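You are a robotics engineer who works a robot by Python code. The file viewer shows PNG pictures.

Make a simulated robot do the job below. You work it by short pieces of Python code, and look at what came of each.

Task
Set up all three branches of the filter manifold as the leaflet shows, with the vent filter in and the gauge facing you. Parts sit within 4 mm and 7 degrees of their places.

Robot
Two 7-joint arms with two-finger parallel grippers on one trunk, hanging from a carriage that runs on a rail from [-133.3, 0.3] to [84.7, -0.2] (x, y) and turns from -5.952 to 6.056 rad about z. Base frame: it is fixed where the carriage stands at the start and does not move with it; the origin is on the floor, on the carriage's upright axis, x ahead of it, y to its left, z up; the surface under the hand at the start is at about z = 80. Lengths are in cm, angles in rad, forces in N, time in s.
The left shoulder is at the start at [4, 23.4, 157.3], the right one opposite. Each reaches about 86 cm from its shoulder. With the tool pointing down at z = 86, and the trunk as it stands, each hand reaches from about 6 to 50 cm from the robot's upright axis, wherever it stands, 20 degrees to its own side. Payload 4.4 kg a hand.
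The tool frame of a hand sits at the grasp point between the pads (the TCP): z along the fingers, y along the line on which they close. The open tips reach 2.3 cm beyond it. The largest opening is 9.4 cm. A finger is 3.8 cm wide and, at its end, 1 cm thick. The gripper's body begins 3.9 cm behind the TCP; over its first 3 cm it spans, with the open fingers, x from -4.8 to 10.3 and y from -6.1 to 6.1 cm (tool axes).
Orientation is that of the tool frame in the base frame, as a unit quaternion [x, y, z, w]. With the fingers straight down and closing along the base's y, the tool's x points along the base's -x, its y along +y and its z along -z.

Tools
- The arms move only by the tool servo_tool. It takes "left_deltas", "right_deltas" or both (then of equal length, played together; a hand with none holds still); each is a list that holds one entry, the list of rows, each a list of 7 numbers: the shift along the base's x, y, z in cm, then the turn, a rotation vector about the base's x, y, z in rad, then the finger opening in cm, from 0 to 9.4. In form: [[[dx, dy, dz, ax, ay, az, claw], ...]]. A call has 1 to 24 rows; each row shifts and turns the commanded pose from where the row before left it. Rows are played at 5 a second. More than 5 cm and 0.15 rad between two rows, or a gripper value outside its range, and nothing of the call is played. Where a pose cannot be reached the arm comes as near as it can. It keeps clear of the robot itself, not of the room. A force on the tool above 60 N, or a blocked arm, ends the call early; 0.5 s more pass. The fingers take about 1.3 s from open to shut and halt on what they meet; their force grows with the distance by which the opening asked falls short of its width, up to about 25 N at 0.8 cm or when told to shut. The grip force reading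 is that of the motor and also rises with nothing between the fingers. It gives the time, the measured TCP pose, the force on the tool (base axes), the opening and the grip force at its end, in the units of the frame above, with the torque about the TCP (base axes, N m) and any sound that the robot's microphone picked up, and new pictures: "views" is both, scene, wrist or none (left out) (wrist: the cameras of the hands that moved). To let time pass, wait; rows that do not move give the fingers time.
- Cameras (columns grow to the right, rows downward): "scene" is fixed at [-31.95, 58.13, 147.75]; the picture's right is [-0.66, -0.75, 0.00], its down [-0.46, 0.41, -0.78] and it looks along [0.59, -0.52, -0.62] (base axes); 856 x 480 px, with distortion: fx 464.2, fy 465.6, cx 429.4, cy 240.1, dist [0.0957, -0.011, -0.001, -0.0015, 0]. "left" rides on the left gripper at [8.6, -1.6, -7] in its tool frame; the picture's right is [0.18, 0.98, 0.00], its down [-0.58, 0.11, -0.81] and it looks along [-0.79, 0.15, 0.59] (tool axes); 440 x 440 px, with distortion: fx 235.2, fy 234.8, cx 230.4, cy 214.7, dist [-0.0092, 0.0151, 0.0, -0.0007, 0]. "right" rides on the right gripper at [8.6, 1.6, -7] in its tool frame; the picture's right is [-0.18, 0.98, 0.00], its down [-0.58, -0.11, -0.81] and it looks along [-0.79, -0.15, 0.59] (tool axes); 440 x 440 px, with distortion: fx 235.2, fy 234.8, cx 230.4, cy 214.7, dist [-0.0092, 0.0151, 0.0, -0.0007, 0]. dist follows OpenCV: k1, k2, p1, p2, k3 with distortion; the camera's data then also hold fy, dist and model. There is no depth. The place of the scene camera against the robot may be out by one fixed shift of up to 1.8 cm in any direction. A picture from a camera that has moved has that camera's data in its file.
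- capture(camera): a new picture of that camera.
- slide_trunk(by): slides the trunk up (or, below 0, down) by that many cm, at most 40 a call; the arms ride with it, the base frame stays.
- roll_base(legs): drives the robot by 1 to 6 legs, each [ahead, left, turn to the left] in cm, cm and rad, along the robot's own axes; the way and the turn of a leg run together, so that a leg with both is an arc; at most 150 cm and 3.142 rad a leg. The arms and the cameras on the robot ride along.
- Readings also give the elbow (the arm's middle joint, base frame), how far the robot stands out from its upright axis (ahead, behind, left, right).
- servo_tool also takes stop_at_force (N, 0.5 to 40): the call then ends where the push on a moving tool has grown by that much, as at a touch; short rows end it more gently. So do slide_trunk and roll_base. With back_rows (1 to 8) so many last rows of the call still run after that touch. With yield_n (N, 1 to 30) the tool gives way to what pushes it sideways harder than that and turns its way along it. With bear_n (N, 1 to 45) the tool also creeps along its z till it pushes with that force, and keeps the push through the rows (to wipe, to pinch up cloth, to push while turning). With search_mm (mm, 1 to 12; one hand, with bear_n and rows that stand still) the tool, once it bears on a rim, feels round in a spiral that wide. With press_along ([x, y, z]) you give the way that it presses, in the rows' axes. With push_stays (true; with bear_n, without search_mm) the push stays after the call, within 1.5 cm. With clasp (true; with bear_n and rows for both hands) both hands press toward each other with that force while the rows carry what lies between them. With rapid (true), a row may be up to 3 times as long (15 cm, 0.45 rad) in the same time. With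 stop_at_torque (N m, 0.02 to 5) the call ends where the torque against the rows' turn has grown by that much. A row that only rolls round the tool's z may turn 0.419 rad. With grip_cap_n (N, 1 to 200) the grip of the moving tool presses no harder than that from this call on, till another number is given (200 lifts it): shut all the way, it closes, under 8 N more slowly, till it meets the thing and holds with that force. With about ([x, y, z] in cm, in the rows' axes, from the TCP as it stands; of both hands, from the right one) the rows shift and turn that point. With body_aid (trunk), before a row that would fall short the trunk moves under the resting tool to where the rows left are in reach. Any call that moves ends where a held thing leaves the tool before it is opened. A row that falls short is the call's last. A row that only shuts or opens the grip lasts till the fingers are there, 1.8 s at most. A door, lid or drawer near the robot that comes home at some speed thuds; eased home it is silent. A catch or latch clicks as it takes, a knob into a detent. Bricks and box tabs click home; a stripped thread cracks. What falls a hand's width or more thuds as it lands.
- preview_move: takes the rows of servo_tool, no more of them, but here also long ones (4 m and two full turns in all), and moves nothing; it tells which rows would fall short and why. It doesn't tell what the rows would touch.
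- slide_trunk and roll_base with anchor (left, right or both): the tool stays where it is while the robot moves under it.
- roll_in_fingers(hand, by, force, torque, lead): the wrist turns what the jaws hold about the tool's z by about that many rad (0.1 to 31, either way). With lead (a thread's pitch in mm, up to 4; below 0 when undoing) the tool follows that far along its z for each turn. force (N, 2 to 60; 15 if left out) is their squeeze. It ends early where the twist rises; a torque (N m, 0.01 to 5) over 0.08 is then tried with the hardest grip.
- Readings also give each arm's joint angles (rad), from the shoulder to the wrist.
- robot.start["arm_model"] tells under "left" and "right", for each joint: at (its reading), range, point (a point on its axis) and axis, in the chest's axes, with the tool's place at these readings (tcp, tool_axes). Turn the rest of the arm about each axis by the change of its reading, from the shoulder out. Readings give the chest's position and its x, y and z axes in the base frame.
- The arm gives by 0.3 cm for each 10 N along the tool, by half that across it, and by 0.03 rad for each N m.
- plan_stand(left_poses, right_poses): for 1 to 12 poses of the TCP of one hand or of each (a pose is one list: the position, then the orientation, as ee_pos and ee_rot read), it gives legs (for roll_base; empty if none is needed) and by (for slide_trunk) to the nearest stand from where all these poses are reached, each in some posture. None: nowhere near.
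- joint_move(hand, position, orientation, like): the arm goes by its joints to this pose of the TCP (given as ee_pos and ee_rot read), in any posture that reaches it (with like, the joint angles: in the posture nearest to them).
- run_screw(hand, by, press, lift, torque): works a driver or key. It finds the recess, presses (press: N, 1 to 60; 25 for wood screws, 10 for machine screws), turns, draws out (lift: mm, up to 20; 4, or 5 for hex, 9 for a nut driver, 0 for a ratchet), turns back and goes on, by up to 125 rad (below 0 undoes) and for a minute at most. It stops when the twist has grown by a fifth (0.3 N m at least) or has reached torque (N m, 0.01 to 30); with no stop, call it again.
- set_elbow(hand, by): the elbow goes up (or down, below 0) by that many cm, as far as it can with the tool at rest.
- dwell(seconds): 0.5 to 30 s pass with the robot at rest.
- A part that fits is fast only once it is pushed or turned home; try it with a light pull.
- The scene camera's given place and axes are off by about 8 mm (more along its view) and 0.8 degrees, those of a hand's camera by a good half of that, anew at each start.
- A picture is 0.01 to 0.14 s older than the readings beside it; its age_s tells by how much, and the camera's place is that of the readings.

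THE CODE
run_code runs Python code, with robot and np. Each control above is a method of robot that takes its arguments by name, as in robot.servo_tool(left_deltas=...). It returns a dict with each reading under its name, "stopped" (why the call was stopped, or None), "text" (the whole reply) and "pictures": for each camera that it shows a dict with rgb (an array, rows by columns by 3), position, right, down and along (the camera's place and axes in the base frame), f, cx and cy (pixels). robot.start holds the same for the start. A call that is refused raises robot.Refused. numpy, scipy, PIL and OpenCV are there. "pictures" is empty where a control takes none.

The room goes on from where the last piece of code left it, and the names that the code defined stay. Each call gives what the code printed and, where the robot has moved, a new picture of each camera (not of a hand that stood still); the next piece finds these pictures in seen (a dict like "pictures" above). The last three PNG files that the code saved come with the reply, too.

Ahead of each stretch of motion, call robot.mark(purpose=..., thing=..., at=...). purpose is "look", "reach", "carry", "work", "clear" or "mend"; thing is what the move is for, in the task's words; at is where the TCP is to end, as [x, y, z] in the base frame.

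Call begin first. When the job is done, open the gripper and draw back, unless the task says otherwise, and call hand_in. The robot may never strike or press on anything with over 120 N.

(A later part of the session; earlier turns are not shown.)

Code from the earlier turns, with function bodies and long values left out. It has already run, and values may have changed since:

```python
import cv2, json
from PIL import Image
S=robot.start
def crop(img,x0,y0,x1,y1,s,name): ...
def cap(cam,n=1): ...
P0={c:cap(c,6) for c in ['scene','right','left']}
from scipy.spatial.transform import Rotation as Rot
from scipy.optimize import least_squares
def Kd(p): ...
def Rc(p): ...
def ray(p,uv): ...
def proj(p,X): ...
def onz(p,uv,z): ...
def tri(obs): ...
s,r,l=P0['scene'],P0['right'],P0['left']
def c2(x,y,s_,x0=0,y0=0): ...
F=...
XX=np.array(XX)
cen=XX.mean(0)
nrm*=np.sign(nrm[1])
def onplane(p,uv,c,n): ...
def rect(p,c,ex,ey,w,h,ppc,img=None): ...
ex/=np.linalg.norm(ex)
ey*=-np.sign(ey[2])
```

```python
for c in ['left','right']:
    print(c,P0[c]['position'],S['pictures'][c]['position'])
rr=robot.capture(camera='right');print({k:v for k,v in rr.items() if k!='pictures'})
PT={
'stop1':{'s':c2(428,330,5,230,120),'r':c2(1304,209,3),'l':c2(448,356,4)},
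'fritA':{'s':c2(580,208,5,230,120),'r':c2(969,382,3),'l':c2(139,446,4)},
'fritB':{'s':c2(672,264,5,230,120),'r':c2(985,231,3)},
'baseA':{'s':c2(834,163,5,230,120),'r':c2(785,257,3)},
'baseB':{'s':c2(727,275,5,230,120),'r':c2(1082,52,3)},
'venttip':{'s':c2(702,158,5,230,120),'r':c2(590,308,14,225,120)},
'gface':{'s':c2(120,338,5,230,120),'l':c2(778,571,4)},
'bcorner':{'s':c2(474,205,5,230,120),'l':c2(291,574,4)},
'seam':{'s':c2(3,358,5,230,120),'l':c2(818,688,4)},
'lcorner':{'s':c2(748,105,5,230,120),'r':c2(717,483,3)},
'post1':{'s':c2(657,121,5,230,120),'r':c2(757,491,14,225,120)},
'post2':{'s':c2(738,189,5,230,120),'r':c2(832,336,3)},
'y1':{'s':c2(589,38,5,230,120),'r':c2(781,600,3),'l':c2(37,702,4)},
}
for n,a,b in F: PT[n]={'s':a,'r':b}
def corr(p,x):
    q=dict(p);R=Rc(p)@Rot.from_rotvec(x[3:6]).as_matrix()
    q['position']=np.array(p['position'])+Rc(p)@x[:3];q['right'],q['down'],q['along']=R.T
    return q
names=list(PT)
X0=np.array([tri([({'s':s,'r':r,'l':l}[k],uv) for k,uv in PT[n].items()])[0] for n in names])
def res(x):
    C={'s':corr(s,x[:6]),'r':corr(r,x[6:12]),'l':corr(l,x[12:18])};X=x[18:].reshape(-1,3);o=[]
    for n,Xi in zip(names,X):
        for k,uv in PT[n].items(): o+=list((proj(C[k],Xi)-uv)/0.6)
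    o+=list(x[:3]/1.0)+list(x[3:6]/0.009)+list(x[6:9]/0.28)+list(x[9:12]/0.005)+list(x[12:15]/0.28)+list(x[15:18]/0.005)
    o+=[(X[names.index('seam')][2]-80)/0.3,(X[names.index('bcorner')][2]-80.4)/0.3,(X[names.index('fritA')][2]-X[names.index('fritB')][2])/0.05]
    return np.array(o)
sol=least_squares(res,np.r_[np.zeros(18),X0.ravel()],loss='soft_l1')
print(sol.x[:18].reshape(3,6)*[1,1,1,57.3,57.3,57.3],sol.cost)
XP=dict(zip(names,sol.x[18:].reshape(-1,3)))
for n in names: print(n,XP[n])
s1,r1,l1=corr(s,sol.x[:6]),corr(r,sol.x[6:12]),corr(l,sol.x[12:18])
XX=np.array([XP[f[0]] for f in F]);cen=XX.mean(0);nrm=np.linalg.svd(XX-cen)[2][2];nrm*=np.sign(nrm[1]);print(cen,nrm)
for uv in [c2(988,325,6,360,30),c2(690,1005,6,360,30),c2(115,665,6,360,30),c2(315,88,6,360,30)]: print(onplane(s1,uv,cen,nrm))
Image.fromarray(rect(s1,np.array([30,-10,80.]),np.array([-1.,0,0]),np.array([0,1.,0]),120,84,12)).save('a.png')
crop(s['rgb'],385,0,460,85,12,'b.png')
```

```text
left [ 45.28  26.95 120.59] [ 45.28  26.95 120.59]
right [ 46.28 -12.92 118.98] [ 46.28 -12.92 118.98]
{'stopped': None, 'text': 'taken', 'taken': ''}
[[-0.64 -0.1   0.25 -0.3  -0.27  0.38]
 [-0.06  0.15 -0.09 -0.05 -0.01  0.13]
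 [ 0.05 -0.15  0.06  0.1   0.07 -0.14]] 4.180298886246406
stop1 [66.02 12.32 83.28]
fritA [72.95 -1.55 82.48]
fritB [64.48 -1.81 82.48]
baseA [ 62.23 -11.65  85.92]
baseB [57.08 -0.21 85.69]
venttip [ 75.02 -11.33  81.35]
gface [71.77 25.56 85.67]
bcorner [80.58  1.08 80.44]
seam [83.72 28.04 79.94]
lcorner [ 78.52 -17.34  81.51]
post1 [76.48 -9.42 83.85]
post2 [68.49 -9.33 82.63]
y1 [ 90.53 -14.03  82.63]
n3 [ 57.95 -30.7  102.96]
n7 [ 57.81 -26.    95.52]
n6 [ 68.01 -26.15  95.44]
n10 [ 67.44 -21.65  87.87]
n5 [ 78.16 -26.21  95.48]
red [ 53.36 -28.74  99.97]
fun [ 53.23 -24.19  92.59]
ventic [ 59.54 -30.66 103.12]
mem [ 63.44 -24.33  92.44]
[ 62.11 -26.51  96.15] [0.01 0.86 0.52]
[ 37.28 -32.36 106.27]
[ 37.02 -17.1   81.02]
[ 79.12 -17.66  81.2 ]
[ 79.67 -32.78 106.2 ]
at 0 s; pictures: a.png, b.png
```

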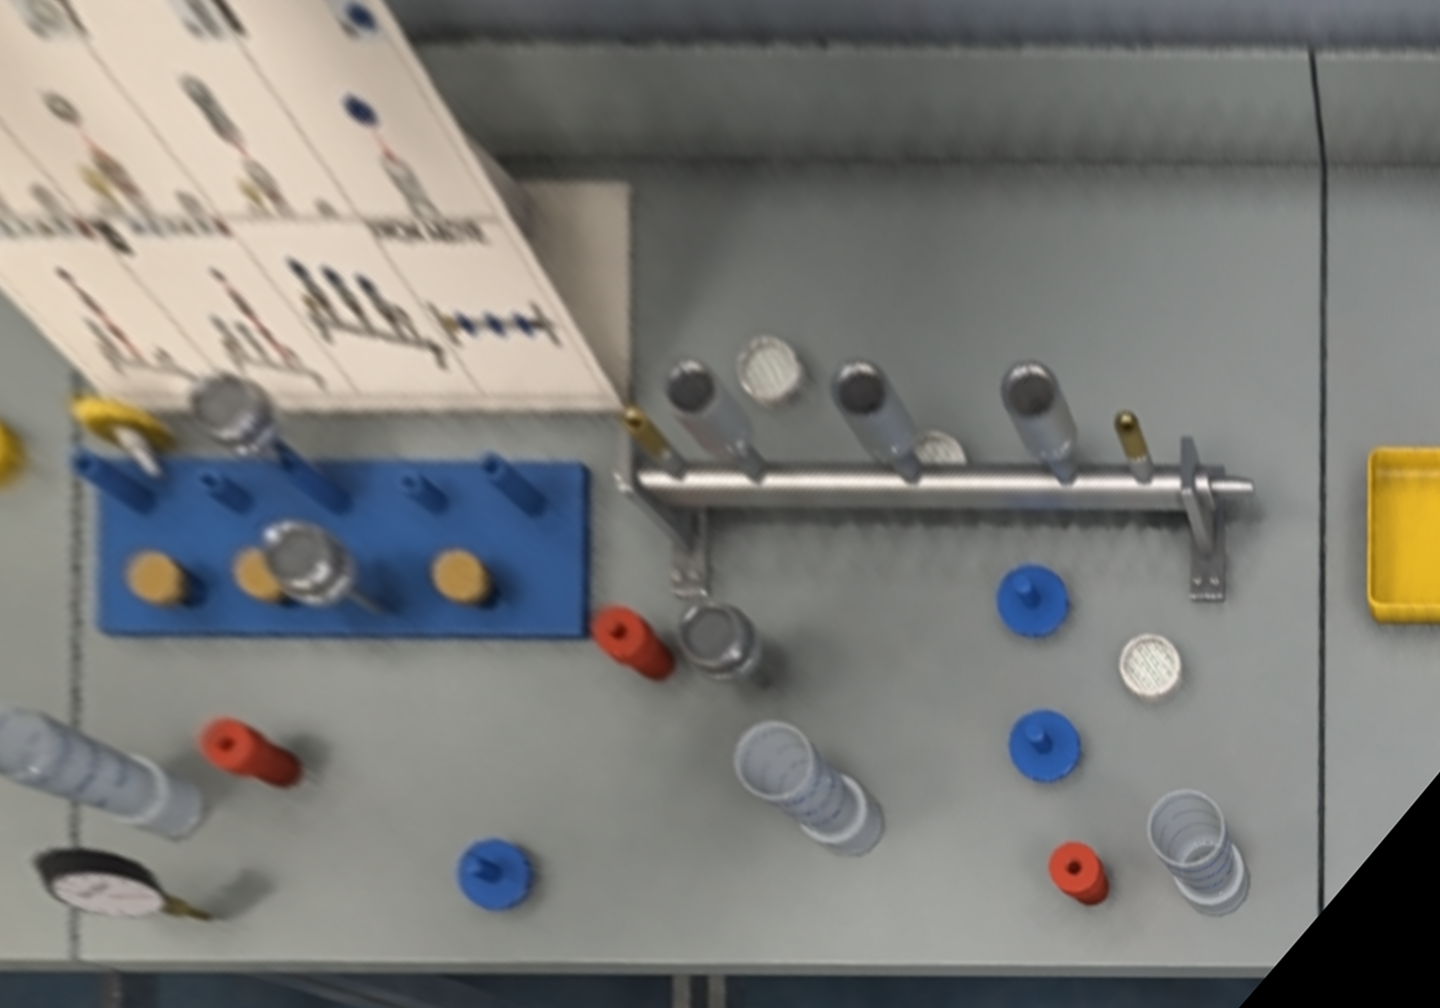

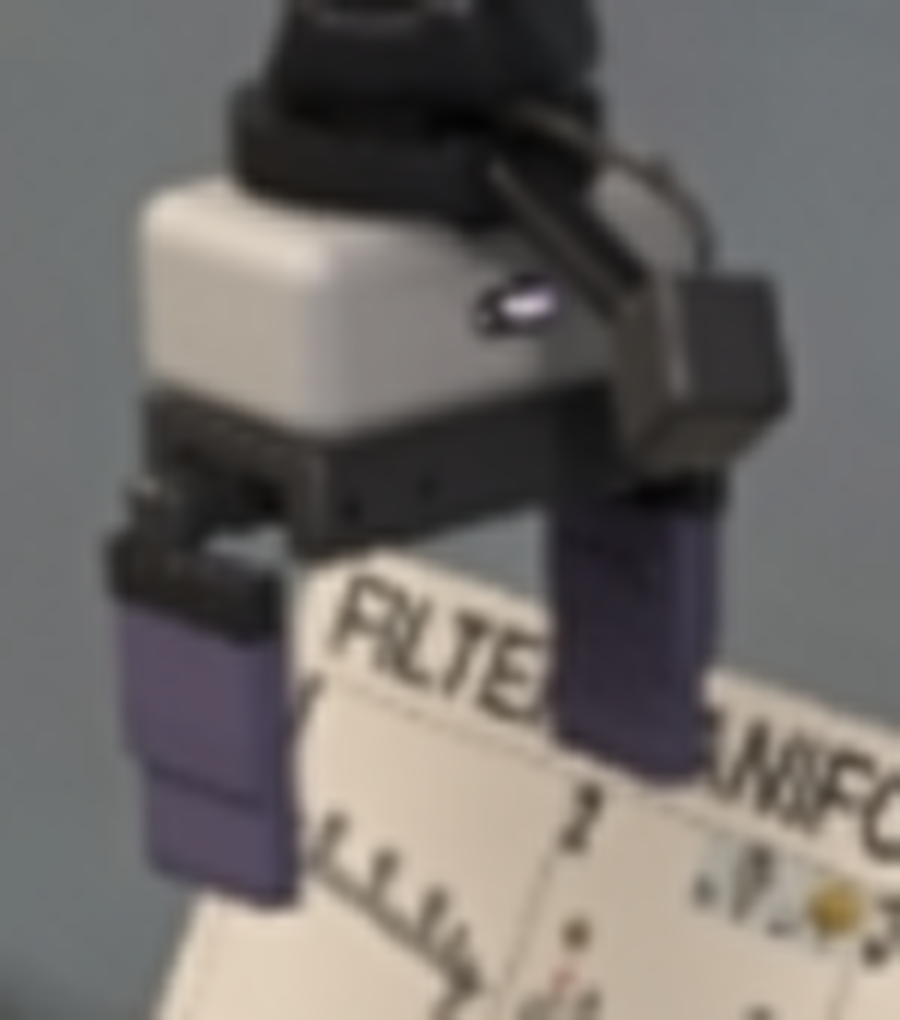

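```python
def ortho(a):
    a=np.array(a,float);a/=np.linalg.norm(a);t=np.array([1.,0,0]) if abs(a[0])<.9 else np.array([0,1.,0])
    u=t-a*(t@a);u/=np.linalg.norm(u);return u,np.cross(a,u),a
def circ(c,rad,a=(0,0,1),n=72,th=None):
    u,v,a=ortho(a);t=np.linspace(0,2*np.pi,n,endpoint=False) if th is None else np.array(th)
    return np.array(c)+rad*(np.cos(t)[:,None]*u+np.sin(t)[:,None]*v)
def view(p,box,sc,name,curves=(),pts=(),gain=None):
    x0,y0,x1,y1=[int(round(b)) for b in box];H,W=p['rgb'].shape[:2];x0=max(x0,0);y0=max(y0,0);x1=min(x1,W);y1=min(y1,H)
    im=p['rgb'][y0:y1,x0:x1]
    if gain: im=(255*(im/255.)**gain).astype(np.uint8)
    im=np.ascontiguousarray(cv2.resize(im,None,fx=sc,fy=sc,interpolation=cv2.INTER_CUBIC))
    cols=[(0,255,0),(255,0,255),(0,255,255),(255,128,0),(255,0,0),(255,255,0)]
    for i,C in enumerate(curves):
        uv=proj(p,C).reshape(-1,2);q=(uv-[x0,y0]+.5)*sc-.5
        for a in q:
            if np.all(np.abs(a)<1e4): cv2.circle(im,(int(round(a[0]*16)),int(round(a[1]*16))),20,cols[i%6],-1,cv2.LINE_AA,4)
    for uv in pts:
        a=(np.array(uv)-[x0,y0]+.5)*sc-.5;cv2.circle(im,(int(round(a[0]*16)),int(round(a[1]*16))),20,(255,0,0),-1,cv2.LINE_AA,4)
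    if name: Image.fromarray(im).save(name)
    return im
for z in [80.7,81,81.35]: print('thick',onz(r1,c2(590,308,14,225,120),z))
for z in [81.7,82,82.3]: print('disc',onz(r1,c2(400,428,14,225,120),z))
for z in [82,82.5,83]: print('thin',onz(r1,c2(290,503,14,225,120),z))
view(s1,(355,130,395,162),26,'a.png')
view(s1,(238,168,278,212),22,'b.png')
view(l1,(168,116,212,168),18,'c.png')
```

```text
thick [ 75.52 -11.3   80.7 ]
thick [ 75.29 -11.32  81.  ]
thick [ 75.02 -11.33  81.35]
disc [ 76.27 -14.09  81.7 ]
disc [ 76.03 -14.08  82.  ]
disc [ 75.79 -14.08  82.3 ]
thin [ 77.05 -15.77  82.  ]
thin [ 76.64 -15.73  82.5 ]
thin [ 76.22 -15.69  83.  ]
at 0 s; pictures: a.png, b.png, c.png
```

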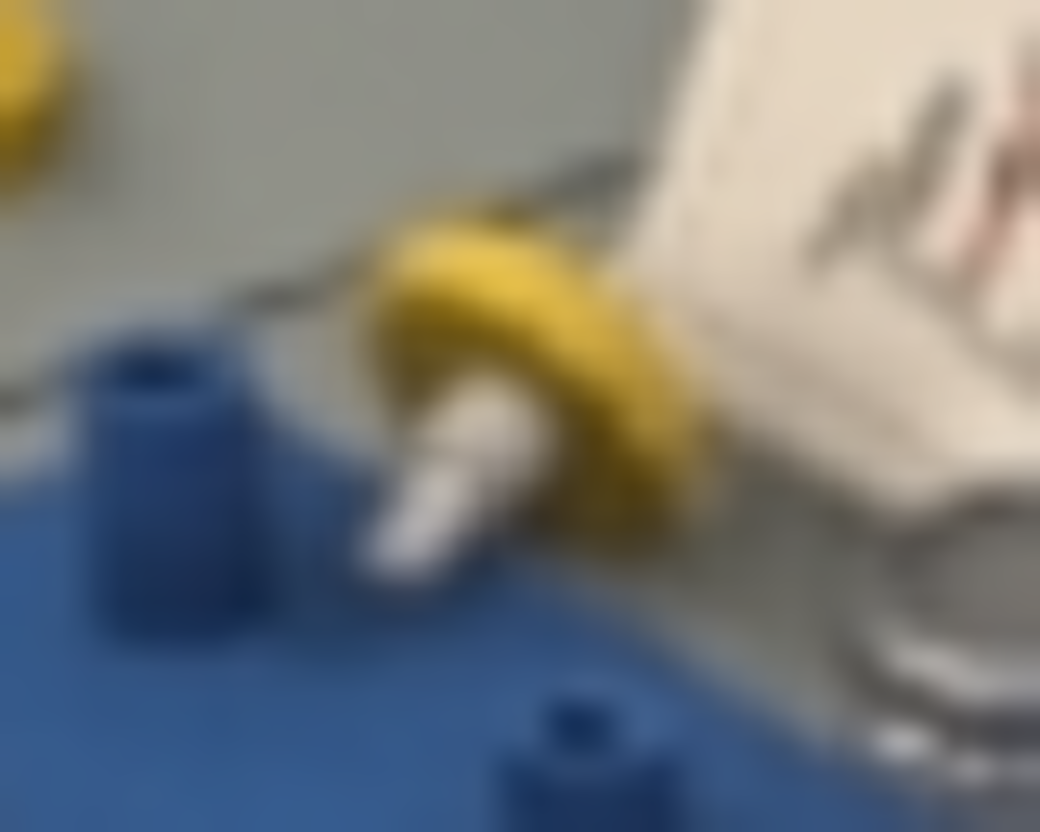

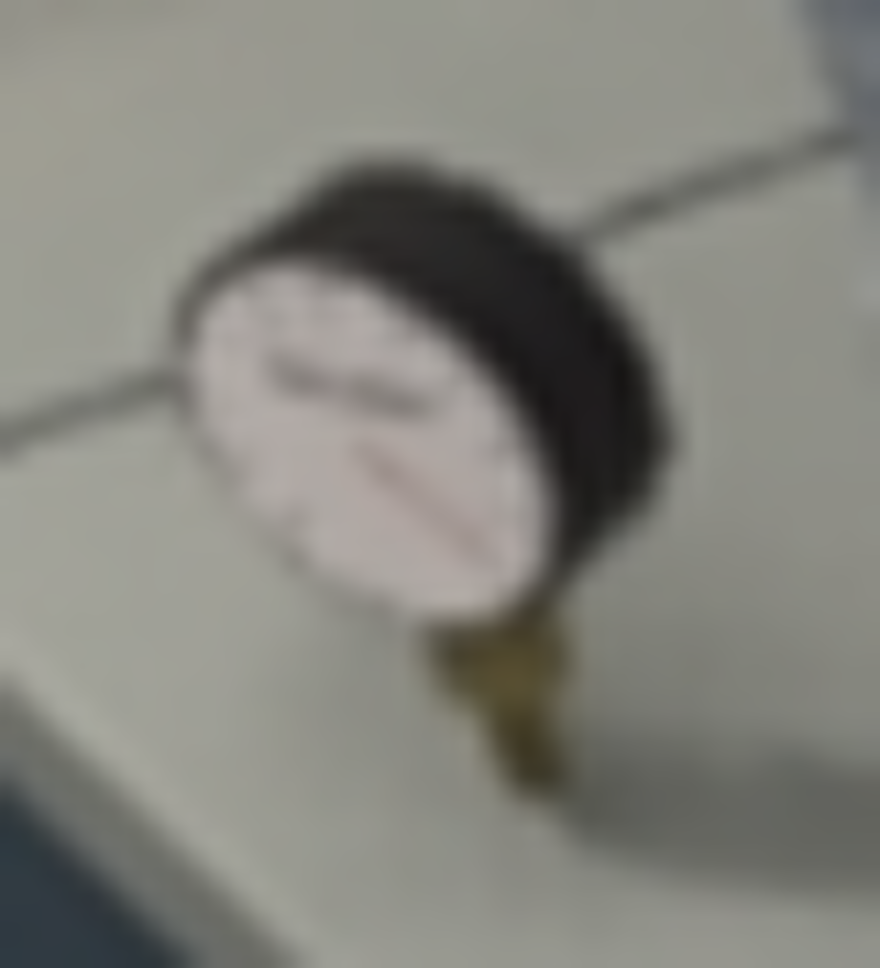

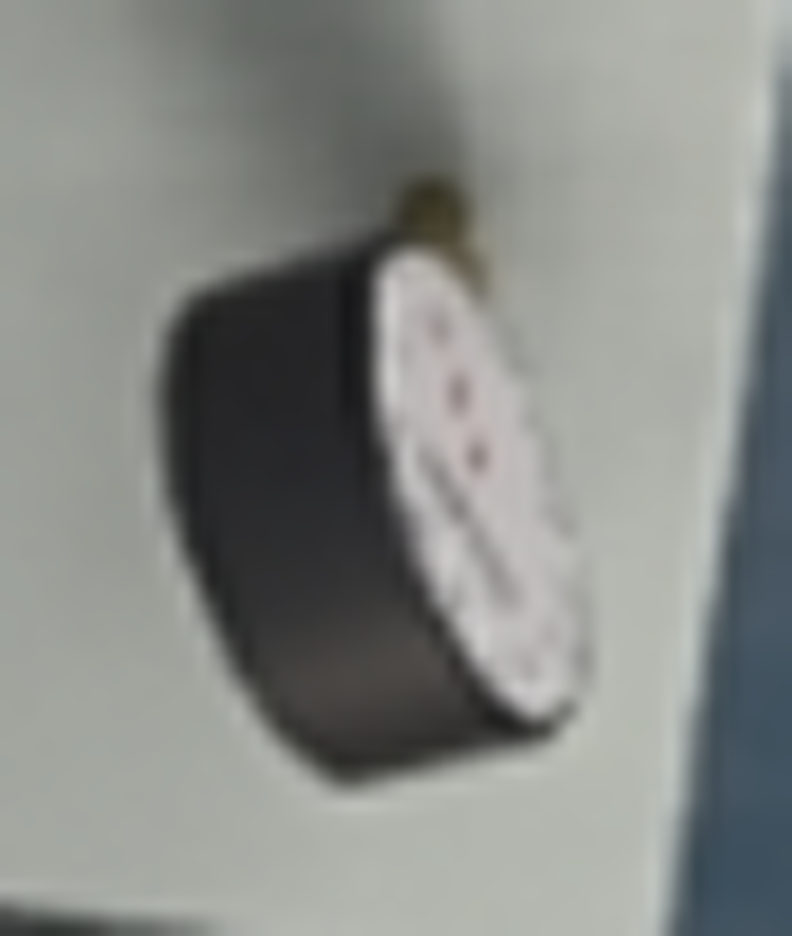

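```python
AM=S['arm_model']
def fk(h,q,chest,all_=False,Rch=np.eye(3)):
    m=AM[h];R=np.eye(3);t=np.zeros(3);pts=[];axs=[]
    for i in range(7):
        p=np.array(m['point'][i]);a=np.array(m['axis'][i]);a=a/np.linalg.norm(a)
        pts.append(R@p+t);axs.append(R@a)
        Ri=Rot.from_rotvec(a*(q[i]-m['at'][i])).as_matrix()
        t=R@(p-Ri@p)+t;R=R@Ri
    P=Rch@(R@np.array(m['tcp'])+t)+chest;RR=Rch@R@np.array(m['tool_axes']).T
    if all_: return P,RR,np.array(pts)@Rch.T+chest,np.array(axs)@Rch.T
    return P,RR
def ik(h,P,R,chest,q0,w=0.02,iters=60,Rch=np.eye(3)):
    q=np.array(q0,float);lo,hi=np.array(AM[h]['range']).T
    for it in range(iters):
        p,Rr,pts,axs=fk(h,q,chest,True,Rch)
        e=np.r_[(P-p)/30,Rot.from_matrix(R@Rr.T).as_rotvec()]
        if np.linalg.norm(e)<2e-4: break
        J=np.vstack([np.cross(axs,p-pts).T/30,axs.T])
        for k in range(3):
            dq=J.T@np.linalg.solve(J@J.T+w*w*np.eye(6),e)
            blk=((q+dq>hi-0.02)&(dq>0)&(q>hi-0.03))|((q+dq<lo+0.02)&(dq<0)&(q<lo+0.03))
            if not blk.any(): break
            J[:,blk]=0
        q=np.clip(q+dq*min(1,0.4/(np.abs(dq).max()+1e-9)),lo+0.02,hi-0.02)
    p,Rr,pts,axs=fk(h,q,chest,True,Rch)
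    return q,np.linalg.norm(P-p),np.linalg.norm(Rot.from_matrix(R@Rr.T).as_rotvec()),pts[3]
R0=np.diag([-1.,1,-1])
def Rz(d): return Rot.from_euler('z',d,degrees=True).as_matrix()
def Rdown(yaw,tilt=0):
    # tilt>0: fingers lean towards the camera side (tool x)
    return Rz(yaw)@R0@Rot.from_euler('y',tilt,degrees=True).as_matrix()
def ikpath(h,q,P1,R1,chest,n=12):
    p0,Ra=fk(h,q,chest);rv=Rot.from_matrix(R1@Ra.T).as_rotvec()
    for t in np.linspace(0,1,n+1)[1:]:
        q,e,er,el=ik(h,p0+(np.array(P1)-p0)*t,Rot.from_rotvec(rv*t).as_matrix()@Ra,chest,q)
    return q,e,er,el
print(Rdown(-75,15))
qR=np.array(S['right_joint angles']);qL=np.array(S['left_joint angles'])
for xc,zc in [(12,137),(20,137),(20,145),(28,145),(28,152),(35,157)]:
    ch=np.array([xc,0,zc]);print('stand',xc,zc)
    q,e,er,el=ikpath('right',qR,[76,-14.3,83.3],Rdown(-75,12),ch);print(' vent grasp',q,round(e,2),round(er,2),el)
    for yaw in [-5,0,15,-30,90]:
        q2=q
        for f in [.33,.66,1]:
            q2,e,er,el=ikpath('right',q2,np.array([76,-14.3,95])*(1-f)+f*np.array([30,-9.3,90.5]),Rdown(-75*(1-f)+f*yaw,12*(1-f)-57*f),ch,5)
        print('   ins',yaw,q2,round(e,2),round(er,2),el, Rdown(yaw,-57)[:,2])
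    q,e,er,el=ikpath('left',qL,[71.7,24.4,86.5],Rdown(10),ch);print(' gauge grasp',q,round(e,2),round(er,2),el)
```

```text
[[-0.25  0.97 -0.07]
 [ 0.93  0.26  0.25]
 [ 0.26  0.   -0.97]]
stand 12 137
 vent grasp [ 0.99 -0.07 -0.58  0.05  0.73 -1.08  1.32] 1.85 0.02 [ 48.51 -18.93 118.7 ]
   ins -5 [-0.01 -0.38 -2.39  0.05 -0.44 -1.55  2.68] 23.05 0.41 [ 13.35  -7.51 103.07] [ 0.84 -0.07 -0.54]
   ins 0 [-0.01 -0.38 -2.55  0.05 -0.34 -1.53  2.67] 23.46 0.42 [ 12.95  -7.87 102.94] [ 0.84  0.   -0.54]
   ins 15 [-0.02 -0.38 -2.55  0.05 -0.52 -1.45  2.62] 24.98 0.45 [ 12.73  -7.87 102.96] [ 0.81  0.22 -0.54]
   ins -30 [ 0.02 -0.38 -1.51  0.05 -0.98 -1.62  2.73] 21.44 0.39 [ 16.95  -6.6  103.42] [ 0.73 -0.42 -0.54]
   ins 90 [ 0.38  0.01  2.11  0.05 -0.76 -1.51 -2.74] 23.48 0.42 [ 28.38 -26.55 101.66] [ 0.    0.84 -0.54]
 gauge grasp [ 0.69  0.3  -0.68  0.93  0.62 -1.41  0.49] 0.0 0.0 [ 40.98  32.54 110.45]
stand 20 137
 vent grasp [ 0.55  0.08 -0.39  0.94  0.48 -1.44  1.55] 0.0 0.0 [ 45.94 -25.15 106.54]
   ins -5 [-0.09  0.55 -1.7   2.07 -1.13 -1.72  1.71] 0.0 0.0 [ 20.68 -40.26 103.56] [ 0.84 -0.07 -0.54]
   ins 0 [-0.09  0.58 -1.7   2.08 -1.15 -1.64  1.68] 0.0 0.0 [ 20.61 -41.37 104.15] [ 0.84  0.   -0.54]
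   ins 15 [-0.1   0.68 -1.67  2.12 -1.17 -1.37  1.58] 0.0 0.0 [ 20.51 -44.59 106.13] [ 0.81  0.22 -0.54]
   ins -30 [-0.18  0.4  -1.54  1.99 -1.11 -1.99  1.84] 0.0 0.0 [ 17.67 -35.1  101.84] [ 0.73 -0.42 -0.54]
   ins 90 [ 0.3   0.95 -1.74  2.18  0.02 -0.22  0.17] 0.0 0.0 [ 30.62 -52.21 113.75] [ 0.    0.84 -0.54]
 gauge grasp [ 0.47  0.43 -0.67  1.34  0.61 -1.51  0.64] 0.0 0.0 [ 42.02  37.42 107.14]
stand 20 145
 vent grasp [ 0.75 -0.04 -0.4   0.25  0.53 -1.02  1.34] 0.0 0.0 [ 51.52 -20.78 119.55]
   ins -5 [-0.19  0.5  -1.54  1.79 -1.17 -1.51  1.86] 0.0 0.0 [ 17.58 -38.56 111.2 ] [ 0.84 -0.07 -0.54]
   ins 0 [-0.19  0.53 -1.54  1.81 -1.19 -1.43  1.83] 0.0 0.0 [ 17.67 -39.56 111.65] [ 0.84  0.   -0.54]
   ins 15 [-0.19  0.61 -1.52  1.84 -1.24 -1.19  1.74] 0.0 0.0 [ 18.   -42.43 113.13] [ 0.81  0.22 -0.54]
   ins -30 [-0.19  0.36 -1.49  1.72 -1.04 -1.83  2.03] 0.0 0.0 [ 17.39 -33.59 109.43] [ 0.73 -0.42 -0.54]
   ins 90 [ 0.24  0.84 -1.72  1.9  -0.19 -0.05  0.36] 0.0 0.0 [ 30.03 -49.38 118.48] [ 0.    0.84 -0.54]
 gauge grasp [ 0.48  0.34 -0.69  1.05  0.58 -1.29  0.55] 0.0 0.0 [ 42.66  34.13 114.19]
stand 28 145
 vent grasp [ 0.35  0.09 -0.4   1.    0.44 -1.3   1.55] 0.0 0.0 [ 47.45 -25.75 110.82]
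   ins -5 [-0.35  0.48 -1.54  1.72 -1.33 -1.54  1.93] 0.0 0.0 [ 20.12 -37.86 112.4 ] [ 0.84 -0.07 -0.54]
   ins 0 [-0.35  0.51 -1.55  1.73 -1.35 -1.47  1.9 ] 0.0 0.0 [ 20.42 -38.84 112.74] [ 0.84  0.   -0.54]
   ins 15 [-0.33  0.59 -1.56  1.77 -1.41 -1.26  1.82] 0.0 0.0 [ 21.46 -41.72 113.9 ] [ 0.81  0.22 -0.54]
   ins -30 [-0.38  0.34 -1.46  1.65 -1.2  -1.82  2.1 ] 0.0 0.0 [ 18.99 -33.01 111.07] [ 0.73 -0.42 -0.54]
   ins 90 [-0.02  0.85 -1.61  1.91 -0.63 -0.07  0.61] 0.0 0.0 [ 31.46 -49.64 118.06] [ 0.    0.84 -0.54]
 gauge grasp [ 0.28  0.46 -0.69  1.38  0.54 -1.35  0.68] 0.0 0.0 [ 43.72  38.22 112.5 ]
stand 28 152
 vent grasp [ 0.51  0.   -0.41  0.46  0.5  -0.97  1.38] 0.0 0.0 [ 52.69 -22.21 120.65]
   ins -5 [-0.38  0.38 -1.43  1.43 -1.38 -1.4   2.1 ] 0.0 0.0 [ 19.16 -34.49 118.46] [ 0.84 -0.07 -0.54]
   ins 0 [-0.37  0.41 -1.44  1.45 -1.41 -1.34  2.07] 0.0 0.0 [ 19.45 -35.47 118.69] [ 0.84  0.   -0.54]
   ins 15 [-0.35  0.49 -1.46  1.49 -1.49 -1.15  2.  ] 0.0 0.0 [ 20.48 -38.31 119.47] [ 0.81  0.22 -0.54]
   ins -30 [-0.4   0.25 -1.34  1.37 -1.22 -1.65  2.25] 0.0 0.0 [ 18.26 -29.63 117.57] [ 0.73 -0.42 -0.54]
   ins 90 [-0.19  0.72 -1.35  1.63 -0.87  0.15  0.74] 0.0 0.0 [ 27.09 -45.95 122.31] [ 0.    0.84 -0.54]
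 gauge grasp [ 0.31  0.36 -0.71  1.08  0.52 -1.15  0.6 ] 0.0 0.0 [ 45.04  34.69 118.6 ]
stand 35 157
 vent grasp [ 0.37  0.01 -0.42  0.5   0.48 -0.86  1.38] 0.0 0.0 [ 55.15 -22.47 123.08]
   ins -5 [-0.48  0.23 -1.35  1.05 -1.56 -1.36  2.36] 0.01 0.0 [ 22.51 -29.05 123.7 ] [ 0.84 -0.07 -0.54]
   ins 0 [-0.47  0.26 -1.37  1.06 -1.59 -1.32  2.33] 0.0 0.0 [ 22.79 -30.07 123.75] [ 0.84  0.   -0.54]
   ins 15 [-0.44  0.34 -1.42  1.12 -1.69 -1.18  2.26] 0.0 0.0 [ 23.92 -33.11 123.97] [ 0.81  0.22 -0.54]
   ins -30 [-0.5   0.1  -1.23  0.98 -1.38 -1.54  2.5 ] 0.0 0.0 [ 21.91 -24.15 123.54] [ 0.73 -0.42 -0.54]
   ins 90 [-0.62  0.43 -0.71  1.36 -1.33  0.56  0.7 ] 0.0 0.0 [ 20.77 -37.27 127.19] [ 0.    0.84 -0.54]
 gauge grasp [ 0.18  0.36 -0.73  1.07  0.46 -1.02  0.63] 0.0 0.0 [ 47.6   34.78 122.22]
at 0 s; pictures: none, as the robot has not moved
```

```python
for h,q0 in [('right',qR),('left',qL)]:
  for xc,zc in [(20,140),(28,145),(28,152),(35,157),(40,157)]:
    ch=np.array([xc,0,zc]);print(h,'stand',xc,zc)
    q,e,er,el=ikpath(h,q0,[76,-14.3,83.3],Rdown(-75,12),ch);print(' vent grasp',q,round(e,2),round(er,2),el)
    for yaw in [-90,-120,-150,-165,-180]:
        q2=q
        for f in [.25,.5,.75,1]:
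            q2,e,er,el=ikpath(h,q2,np.array([76,-14.3,95])*(1-f)+f*np.array([30,-9.3,90.5]),Rdown(-75*(1-f)+f*yaw,12*(1-f)-57*f),ch,4)
        print('   ins',yaw,q2,round(e,2),round(er,2),el)
```

```text
right stand 20 140
 vent grasp [ 0.58  0.06 -0.4   0.79  0.48 -1.33  1.5 ] 0.0 0.0 [ 46.83 -24.28 110.16]
   ins -90 [-0.58 -0.15 -0.69  1.76 -1.29 -1.98  2.12] 0.0 0.0 [  5.75 -15.82 108.05]
   ins -120 [-0.61 -0.38 -0.38  1.76 -1.24 -1.99  2.3 ] 1.1 0.04 [  6.77  -8.41 110.18]
   ins -150 [-0.6  -0.38 -0.21  1.8  -0.88 -1.99  2.65] 5.34 0.19 [  7.17  -8.9  109.71]
   ins -165 [-0.59 -0.38 -0.13  1.8  -0.66 -1.98  2.87] 6.91 0.23 [  7.42  -9.12 109.47]
   ins -180 [-0.58 -0.38 -0.03  1.83 -0.44 -1.99  2.98] 7.62 0.25 [  7.63  -9.42 109.22]
right stand 28 145
 vent grasp [ 0.35  0.09 -0.4   1.    0.44 -1.3   1.55] 0.0 0.0 [ 47.45 -25.75 110.82]
   ins -90 [-0.62 -0.06 -0.8   1.6  -1.14 -1.99  2.42] 0.0 0.0 [ 12.06 -19.11 113.44]
   ins -120 [-0.67 -0.29 -0.45  1.63 -1.08 -1.99  2.56] 0.0 0.0 [ 12.05 -11.53 115.46]
   ins -150 [-0.66 -0.38 -0.2   1.69 -0.82 -1.99  2.78] 1.61 0.05 [ 13.13  -8.9  115.94]
   ins -165 [-0.66 -0.37 -0.13  1.72 -0.61 -1.99  2.95] 2.74 0.09 [ 13.27  -9.37 115.62]
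   ins -180 [-0.66 -0.38  0.01  1.77 -0.42 -1.98  2.98] 3.73 0.12 [ 13.23  -9.55 115.56]
right stand 28 152
 vent grasp [ 0.51  0.   -0.41  0.46  0.5  -0.97  1.38] 0.0 0.0 [ 52.69 -22.21 120.65]
   ins -90 [-0.42 -0.01 -0.95  1.3  -0.82 -1.99  2.68] 0.0 0.0 [ 18.44 -20.61 117.07]
   ins -120 [-0.49 -0.17 -0.56  1.34 -0.78 -1.98  2.81] 0.0 0.0 [ 17.22 -15.48 118.38]
   ins -150 [-0.5  -0.3  -0.22  1.41 -0.64 -1.97  2.95] 0.0 0.0 [ 17.61 -11.63 119.36]
   ins -165 [-0.5  -0.38 -0.03  1.45 -0.58 -1.96  2.98] 0.13 0.0 [ 18.07  -9.4  120.05]
   ins -180 [-0.5  -0.38  0.11  1.52 -0.42 -1.98  2.98] 1.98 0.07 [ 18.11  -9.81 119.85]
right stand 35 157
 vent grasp [ 0.37  0.01 -0.42  0.5   0.48 -0.86  1.38] 0.0 0.0 [ 55.15 -22.47 123.08]
   ins -90 [-0.49 -0.12 -0.83  0.99 -0.94 -1.77  2.86] 0.0 0.0 [ 23.43 -16.76 123.46]
   ins -120 [-0.51 -0.2  -0.52  1.08 -0.77 -1.78  2.98] 0.0 0.0 [ 23.55 -14.48 123.93]
   ins -150 [-0.54 -0.38 -0.05  1.2  -0.76 -1.69  2.98] 0.0 0.0 [ 23.71  -9.4  125.68]
   ins -165 [-0.55 -0.37  0.05  1.29 -0.57 -1.72  2.98] 1.04 0.04 [ 23.51  -9.89 125.56]
   ins -180 [-0.54 -0.38  0.2   1.33 -0.41 -1.73  2.98] 1.97 0.08 [ 23.78 -10.06 125.36]
right stand 40 157
 vent grasp [ 0.17  0.07 -0.43  0.81  0.42 -0.95  1.48] 0.0 0.0 [ 53.27 -24.73 120.61]
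   ins -90 [-0.57 -0.15 -0.76  0.92 -1.04 -1.7   2.94] 0.0 0.0 [ 25.97 -15.55 124.99]
   ins -120 [-0.63 -0.28 -0.36  1.06 -0.97 -1.64  2.98] 0.0 0.0 [ 25.47 -11.88 126.42]
   ins -150 [-0.64 -0.38 -0.04  1.22 -0.77 -1.61  2.98] 0.45 0.02 [ 25.79  -9.37 127.29]
   ins -165 [-0.64 -0.38  0.07  1.3  -0.58 -1.64  2.98] 1.15 0.05 [ 25.77  -9.68 127.16]
   ins -180 [-0.63 -0.38  0.19  1.34 -0.4  -1.65  2.98] 1.91 0.08 [ 25.97 -10.05 126.87]
left stand 20 140
 vent grasp [ 0.84 -0.22 -1.38  0.45  0.69 -1.37 -0.38] 14.76 0.17 [ 51.07  12.21 116.48]
   ins -90 [ 0.09  0.44 -1.51  1.92  0.24 -0.5  -0.14] 0.0 0.0 [ 27.48  36.41 104.91]
   ins -120 [ 0.32  0.38 -1.59  1.84  1.07 -0.69 -0.95] 0.0 0.0 [ 35.15  34.47 105.85]
   ins -150 [ 0.39  0.24 -1.54  1.68  1.38 -1.14 -1.41] 0.0 0.0 [ 38.15  29.36 105.69]
   ins -165 [ 0.44  0.15 -1.57  1.59  1.45 -1.34 -1.56] 0.0 0.0 [ 39.88  26.06 106.04]
   ins -180 [ 0.48  0.06 -1.62  1.49  1.48 -1.51 -1.7 ] 0.0 0.0 [ 41.38  22.48 106.69]
left stand 28 145
 vent grasp [ 0.75 -0.38 -1.44  0.05  0.73 -1.13 -0.45] 15.67 0.19 [ 55.17   6.63 120.65]
   ins -90 [-0.03 -0.34  0.08  0.05  1.36 -0.91 -2.98] 17.91 0.26 [ 34.08  11.03 109.59]
   ins -120 [ 0.12 -0.38 -0.47  0.05  1.23 -1.03 -2.65] 16.53 0.25 [ 38.85   8.18 111.34]
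   ins -150 [ 0.23 -0.38 -1.42  0.05  1.75 -1.28 -2.57] 14.16 0.24 [ 40.17   6.63 112.39]
   ins -165 [ 0.25 -0.38 -1.47  0.05  1.64 -1.39 -2.62] 13.81 0.23 [ 40.74   6.62 112.55]
   ins -180 [ 0.26 -0.38 -1.51  0.05  1.54 -1.48 -2.69] 14.17 0.24 [ 40.94   6.61 112.61]
left stand 28 152
 vent grasp [ 0.7  -0.21 -1.75  0.48  0.89 -1.18 -0.21] 15.81 0.14 [ 54.82  12.65 124.16]
   ins -90 [-0.    0.33 -1.62  1.48 -0.33 -0.16  0.34] 0.0 0.0 [ 31.73  32.62 115.56]
   ins -120 [ 0.51  0.14 -2.23  1.44  0.79 -0.05 -0.44] 0.0 0.0 [ 48.56  26.29 118.39]
   ins -150 [ 0.45  0.09 -2.    1.3   1.68 -0.69 -1.69] 0.0 0.0 [ 47.09  24.09 117.59]
   ins -165 [ 0.45  0.01 -1.97  1.21  1.66 -0.94 -1.82] 0.0 0.0 [ 47.05  21.01 117.65]
   ins -180 [ 0.45 -0.09 -1.99  1.09  1.65 -1.15 -1.95] 0.0 0.0 [ 47.01  17.25 118.11]
left stand 35 157
 vent grasp [ 0.56 -0.38 -1.98  0.11  1.13 -0.98 -0.3 ] 15.03 0.13 [ 55.96   6.84 127.85]
   ins -90 [-0.27  0.22 -1.35  1.2  -0.93  0.07  0.63] 0.0 0.0 [ 29.59  28.76 121.01]
   ins -120 [ 0.31  0.09 -2.23  1.2   0.3   0.04 -0.06] 0.0 0.0 [ 48.61  24.23 120.68]
   ins -150 [ 0.37 -0.03 -2.21  1.08  1.94 -0.51 -1.91] 0.0 0.0 [ 50.68  19.85 121.46]
   ins -165 [ 0.35 -0.1  -2.16  0.98  1.82 -0.78 -1.97] 0.0 0.0 [ 49.99  17.13 121.62]
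   ins -180 [ 0.33 -0.2  -2.16  0.84  1.75 -1.01 -2.08] 0.0 0.0 [ 48.95  13.5  122.15]
left stand 40 157
 vent grasp [ 0.57 -0.22 -1.9   0.52  0.88 -1.09 -0.02] 13.84 0.13 [ 62.53  12.54 126.18]
   ins -90 [-0.51  0.14 -1.03  1.14 -1.32  0.24  0.68] 0.0 0.0 [ 27.02  26.02 123.57]
   ins -120 [ 0.19  0.1  -2.16  1.17 -0.01  0.01  0.12] 0.0 0.0 [ 49.22  24.73 119.81]
   ins -150 [ 0.32 -0.06 -2.3   1.08  1.91 -0.41 -1.85] 0.0 0.0 [ 53.67  18.92 120.97]
   ins -165 [ 0.34 -0.16 -2.34  0.99  1.92 -0.63 -1.94] 0.0 0.0 [ 54.05  15.43 121.68]
   ins -180 [ 0.3  -0.24 -2.31  0.86  1.82 -0.89 -2.03] 0.0 0.0 [ 52.48  12.43 122.08]
at 0 s; pictures: none, as the robot has not moved
```

```python
def reach(h,P,R,ch,tries=6):
    best=None;rng=np.random.default_rng(0)
    q0=qR if h=='right' else qL
    for k in range(tries):
        qq=q0 if k==0 else np.array([rng.uniform(-.8,1.2),rng.uniform(-.2,.9),rng.uniform(-1.8,0),rng.uniform(.6,2),rng.uniform(-1,1.5),rng.uniform(-1.8,-.5),rng.uniform(-1,1)])
        q,e,er,el=ik(h,np.array(P,float),R,ch,qq,iters=80)
        if e<.05 and er<.005: return q,el
    return None
for zc in [137,147]:
  for h in ['right','left']:
    print(h,zc)
    for y,z in [(-22,83),(-9.5,104),(-9.5,93),(0,84),(12,85),(22,85)]:
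        print('  y',y,'z',z,''.join('#' if reach(h,[x,y,z],Rdown(0),np.array([0,0,zc]),3) is not None else '.' for x in range(-30,76,5)))
print(list(range(-30,76,5)))
```

```text
right 137
  y -22 z 83 ###################...
  y -9.5 z 104 ####.......##########.
  y -9.5 z 93 ####################..
  y 0 z 84 ##################....
  y 12 z 85 #################.....
  y 22 z 85 ##############........
left 137
  y -22 z 83 .#############........
  y -9.5 z 104 ###################...
  y -9.5 z 93 ##################....
  y 0 z 84 ##################....
  y 12 z 85 ###################...
  y 22 z 85 ###################...
right 147
  y -22 z 83 ##################....
  y -9.5 z 104 ####################..
  y -9.5 z 93 ###################...
  y 0 z 84 #################.....
  y 12 z 85 ###############.......
  y 22 z 85 ....#######...........
left 147
  y -22 z 83 .....#####............
  y -9.5 z 104 ###################...
  y -9.5 z 93 #################.....
  y 0 z 84 #################.....
  y 12 z 85 ##################....
  y 22 z 85 ##################....
[-30, -25, -20, -15, -10, -5, 0, 5, 10, 15, 20, 25, 30, 35, 40, 45, 50, 55, 60, 65, 70, 75]
at 0 s; pictures: none, as the robot has not moved
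```

```python
def Rq(q): return Rot.from_quat(q).as_matrix()
def qof(R): return Rot.from_matrix(R).as_quat()
def prev(h,st,wps,claw=6):
    p=np.array(st[h+'_ee_pos'],float);R=Rq(st[h+'_ee_rot']);rows=[]
    for P,Rr in wps:
        rows.append([float(v) for v in np.r_[np.array(P)-p,Rot.from_matrix(Rr@R.T).as_rotvec(),claw]]);p=np.array(P,float);R=Rr
    try: return robot.preview_move(**{h+'_deltas':[rows]})['text']
    except Exception as e: return str(e)
for h in ['right','left']:
    for P in [(10,-9.5,112),(-5,-9.5,112),(-20,-9.5,112),(10,-9.5,124),(-5,-9.5,124),(-20,-9.5,124),(-20,20,105)]:
        print(h,P,prev(h,S,[(P,Rdown(0))]))
print(robot.plan_stand(left_poses=[[71.7,24.4,86.5]+list(qof(Rdown(10)))],right_poses=[[76,-14.3,83.3]+list(qof(Rdown(-75,12)))]))
```

```text
right (10, -9.5, 112) every row is in reach
right (-5, -9.5, 112) every row is in reach
right (-20, -9.5, 112) every row is in reach
right (10, -9.5, 124) right hand would fall short: row 1 (row 1: joint 4 at its end (1 is at the shoulder); short by 9.4 cm and 0.0 rad; the last pose is in reach with the trunk moved by -60.0 cm; with body_aid the robot looks for a place from which the rows are in reach)
right (-5, -9.5, 124) right hand would fall short: row 1 (row 1: joint 4 at its end (1 is at the shoulder); short by 22.5 cm and 0.0 rad; no clear posture reaches the last pose from here; it does with the tool turned by [0.0, -0.524, 0.0] rad about the base axes; with body_aid the robot looks for a place from which the rows are in reach)
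right (-20, -9.5, 124) right hand would fall short: row 1 (row 1: joint 4, 6 at its end (1 is at the shoulder); short by 35.7 cm and 0.0 rad; another posture of the arm reaches the last pose; with body_aid the robot looks for a place from which the rows are in reach)
right (-20, 20, 105) right hand would fall short: row 1 (row 1: the arm would meet the robot's body; short by 7.1 cm and 0.0 rad; no clear posture reaches the last pose from here; it does with the tool turned by [0.262, 0.0, 0.0] rad about the base axes; with body_aid the robot looks for a place from which the rows are in reach)
left (10, -9.5, 112) every row is in reach
left (-5, -9.5, 112) every row is in reach
left (-20, -9.5, 112) every row is in reach
left (10, -9.5, 124) left hand would fall short: row 1 (row 1: the arm would meet the robot's body; short by 3.6 cm and 0.0 rad; the last pose is in reach with the trunk moved by 5.0 cm; with body_aid the robot looks for a place from which the rows are in reach)
left (-5, -9.5, 124) left hand would fall short: row 1 (row 1: the arm would meet the robot's body; short by 18.2 cm and 0.0 rad; the last pose is in reach with the trunk moved by 5.0 cm; with body_aid the robot looks for a place from which the rows are in reach)
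left (-20, -9.5, 124) left hand would fall short: row 1 (row 1: the arm would meet the robot's body; short by 23.5 cm and 0.0 rad; another posture of the arm reaches the last pose; with body_aid the robot looks for a place from which the rows are in reach)
left (-20, 20, 105) every row is in reach
{'stopped': None, 'text': 'legs: [[22.73, -0.05, 0.0]]\nby: -40.0', 'legs': [[22.73, -0.05, 0.0]], 'by': -40.0, 'pictures': {}}
at 0 s; pictures: scene
```

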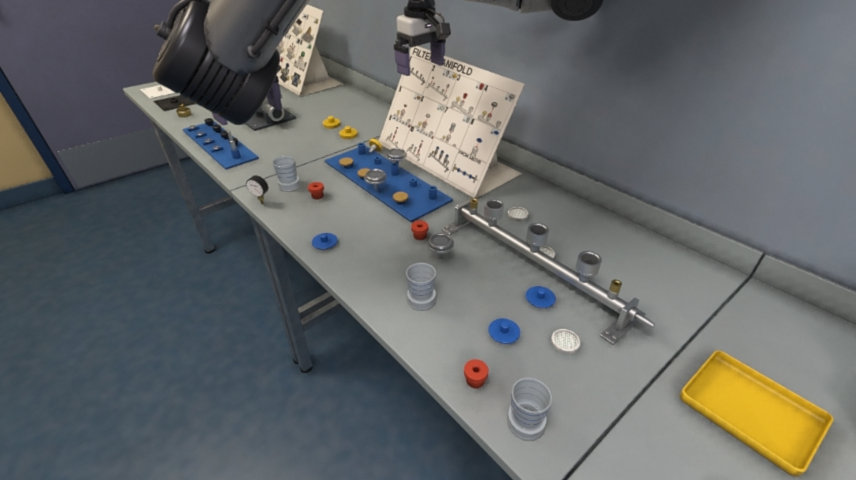

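```python
from scipy.ndimage import map_coordinates, gaussian_filter
def fimg(p): return p['f32'] if 'f32' in p else p['rgb'].astype(np.float32)
def find_edges(p,uv,nr,w=3.0,pol=None,ch=None,minmag=4,prior=True):
    im=fimg(p);H,W=im.shape[:2];ts=np.arange(-w-1,w+1.01,0.25)
    tg=np.c_[-nr[:,1],nr[:,0]];prof=0
    for o in (-0.7,0,0.7):
        xy=uv[:,None,:]+ts[None,:,None]*nr[:,None,:]+o*tg[:,None,:]
        prof=prof+np.stack([map_coordinates(im[...,c],[xy[...,1],xy[...,0]],order=1,mode='nearest') for c in range(3)],-1)/3
    g=(prof[:,4:]-prof[:,:-4]);tt=ts[2:-2]
    if ch is not None:
        m=g@np.array(ch,float)
        m=np.abs(m) if pol is None else m*pol
    elif pol is not None: m=g.mean(-1)*pol
    else: m=np.linalg.norm(g,axis=-1)/1.732
    m=gaussian_filter(m,(0,1.0))
    mm=m*(np.exp(-0.5*(tt/(1.3*w))**2) if prior else 1)
    i=np.clip(np.argmax(mm,1),1,len(tt)-2);k=np.arange(len(uv));a,b,c=m[k,i-1],m[k,i],m[k,i+1]
    den=a-2*b+c;d=np.where(den<-1e-6,0.5*(a-c)/np.where(den<-1e-6,den,-1),0)
    t=tt[i]+np.clip(d,-1,1)*0.25;e=uv+t[:,None]*nr
    ok=(b>minmag)&(i>1)&(i<len(tt)-2)&(e[:,0]>2)&(e[:,0]<W-3)&(e[:,1]>2)&(e[:,1]<H-3)
    if 'mask' in p:
        ok&=~p['mask'][np.clip(e[:,1].round().astype(int),0,H-1),np.clip(e[:,0].round().astype(int),0,W-1)]
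    return e,ok
def arc(p,c,rad,a=(0,0,1),lo=0,hi=360,n=None):
    # angle 0 = the side that faces the camera; returns points and points a little farther out
    a=np.array(a,float);a=a/np.linalg.norm(a);d=np.array(p['position'])-c;u=d-a*(d@a);u/=np.linalg.norm(u);v=np.cross(a,u)
    n=n or max(6,int((hi-lo)/6));t=np.radians(np.linspace(lo,hi,n,endpoint=(hi-lo<360)))
    o=np.cos(t)[:,None]*u+np.sin(t)[:,None]*v;tg=-np.sin(t)[:,None]*u+np.cos(t)[:,None]*v
    return c+rad*o,tg,o
def sides(p,c0,r0,c1,r1,n=8,which=(1,-1)):
    c0=np.array(c0,float);c1=np.array(c1,float);a=(c1-c0);L=np.linalg.norm(a);a/=L;X=[];T=[];O=[]
    for sg in which:
        for f in np.linspace(0,1,n):
            c=c0+f*L*a;rad=r0+f*(r1-r0);d=np.array(p['position'])-c;h=d@a;u=d-a*h;D=np.linalg.norm(u);u/=D;v=np.cross(a,u)
            cs=np.clip((rad+h*(r1-r0)/L)/D,-.99,.99);o=cs*u+sg*np.sqrt(1-cs*cs)*v
            X.append(c+rad*o);T.append(a+o*(r1-r0)/L);O.append(o)
    return np.array(X),np.array(T),np.array(O)
def normals(p,X,T,O):
    uv=proj(p,X).reshape(-1,2);t=proj(p,X+0.01*T).reshape(-1,2)-uv;o=proj(p,X+0.01*O).reshape(-1,2)-uv
    n=np.c_[-t[:,1],t[:,0]];n/=np.linalg.norm(n,axis=1)[:,None]+1e-12;n*=np.where((n*o).sum(1)<0,-1,1)[:,None]
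    return uv,n
def efit(model,x0,ws=(4,2.5,1.5,1.5),prior=None,verbose=True):
    # model(x) -> list of (picture,(X,T,O),options)
    x=np.array(x0,float)
    for w in ws:
        E=[]
        for p,cv,op in model(x):
            uv,n=normals(p,*cv);op=dict(op);wt=op.pop('wt',1.0);ww=op.pop('w',1.0)*w
            e,ok=find_edges(p,uv,n,max(ww,1.0),**op);E.append((e,n,ok,wt))
        def res(x):
            o=[((proj(p,cv[0]).reshape(-1,2)-e)*n).sum(1)[ok]*wt/0.4 for (p,cv,op),(e,n,ok,wt) in zip(model(x),E)]
            return np.concatenate(o+([np.array(prior(x),float)] if prior else []))
        so=least_squares(res,x,loss='cauchy',f_scale=max(1.0,w/2),x_scale='jac',max_nfev=30);x=so.x
    M=model(x);rs=[((proj(p,cv[0]).reshape(-1,2)-e)*n).sum(1)[ok] for (p,cv,op),(e,n,ok,wt) in zip(M,E)]
    if verbose: print('fit',np.round(x,3).tolist(),'| n,med px',[(len(a),round(float(np.median(np.abs(a))),2) if len(a) else 0) for a in rs])
    return x,M,E
def showfit(M,E,name,sc=None,pad=12,size=560,gain=None):
    ims=[];seen_=[]
    for p,cv,op in M:
        if any(p['rgb'] is q for q in seen_): continue
        seen_.append(p['rgb'])
        idx=[i for i,m in enumerate(M) if m[0]['rgb'] is p['rgb']]
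        uv=np.vstack([proj(M[i][0],M[i][1][0]).reshape(-1,2) for i in idx]);c=(uv.min(0)+uv.max(0))/2;hs=(uv.max(0)-uv.min(0)).max()/2+pad
        pts=np.vstack([E[i][0][E[i][2]] for i in idx]) if E else []
        im=view(p,(c[0]-hs,c[1]-hs,c[0]+hs,c[1]+hs),size/(2*hs),None,[np.vstack([M[i][1][0] for i in idx])],pts,gain)
        o=np.zeros((size,size,3),np.uint8);im=im[:size,:size];o[:im.shape[0],:im.shape[1]]=im;ims.append(o)
    nc=min(3,len(ims)) if len(ims)!=4 else 2
    while len(ims)%nc: ims.append(np.zeros_like(ims[0]))
    Image.fromarray(np.vstack([np.hstack(ims[i:i+nc]) for i in range(0,len(ims),nc)])).save(name)
def gmodel(x,ps):
    c=x[:3];n=np.array([-np.sin(x[3]),np.cos(x[3]),0]);o=[]
    for p in ps:
        o.append((p,arc(p,c+n*x[5]/2,x[6],n,-75,75),dict(pol=-1)))
        o.append((p,arc(p,c-n*x[5]/2,x[4],n,-75,75),dict(pol=1)))
        o.append((p,arc(p,c+n*x[5]/2,x[4],n,110,250),dict()))
        o.append((p,sides(p,c-n*x[5]*.4,x[4],c+n*x[5]*.4,x[4],6),dict(pol=1)))
    return o
xg,M,E=efit(lambda x:gmodel(x,[s1,l1]),[71.9,24.5,85.7,0.15,2.5,2.2,2.35],prior=lambda x:[(x[4]-x[6]-0.15)/0.1])
print(np.degrees(xg[3]));showfit(M,E,'a.png',pad=6)
```

```text
fit [72.353, 24.508, 85.527, 0.476, 2.342, 2.085, 2.187] | n,med px [(25, 0.21), (25, 0.25), (23, 0.31), (12, 0.43), (25, 0.15), (25, 0.18), (22, 0.14), (12, 0.82)]
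27.297943658530414
at 0 s; pictures: a.png
```

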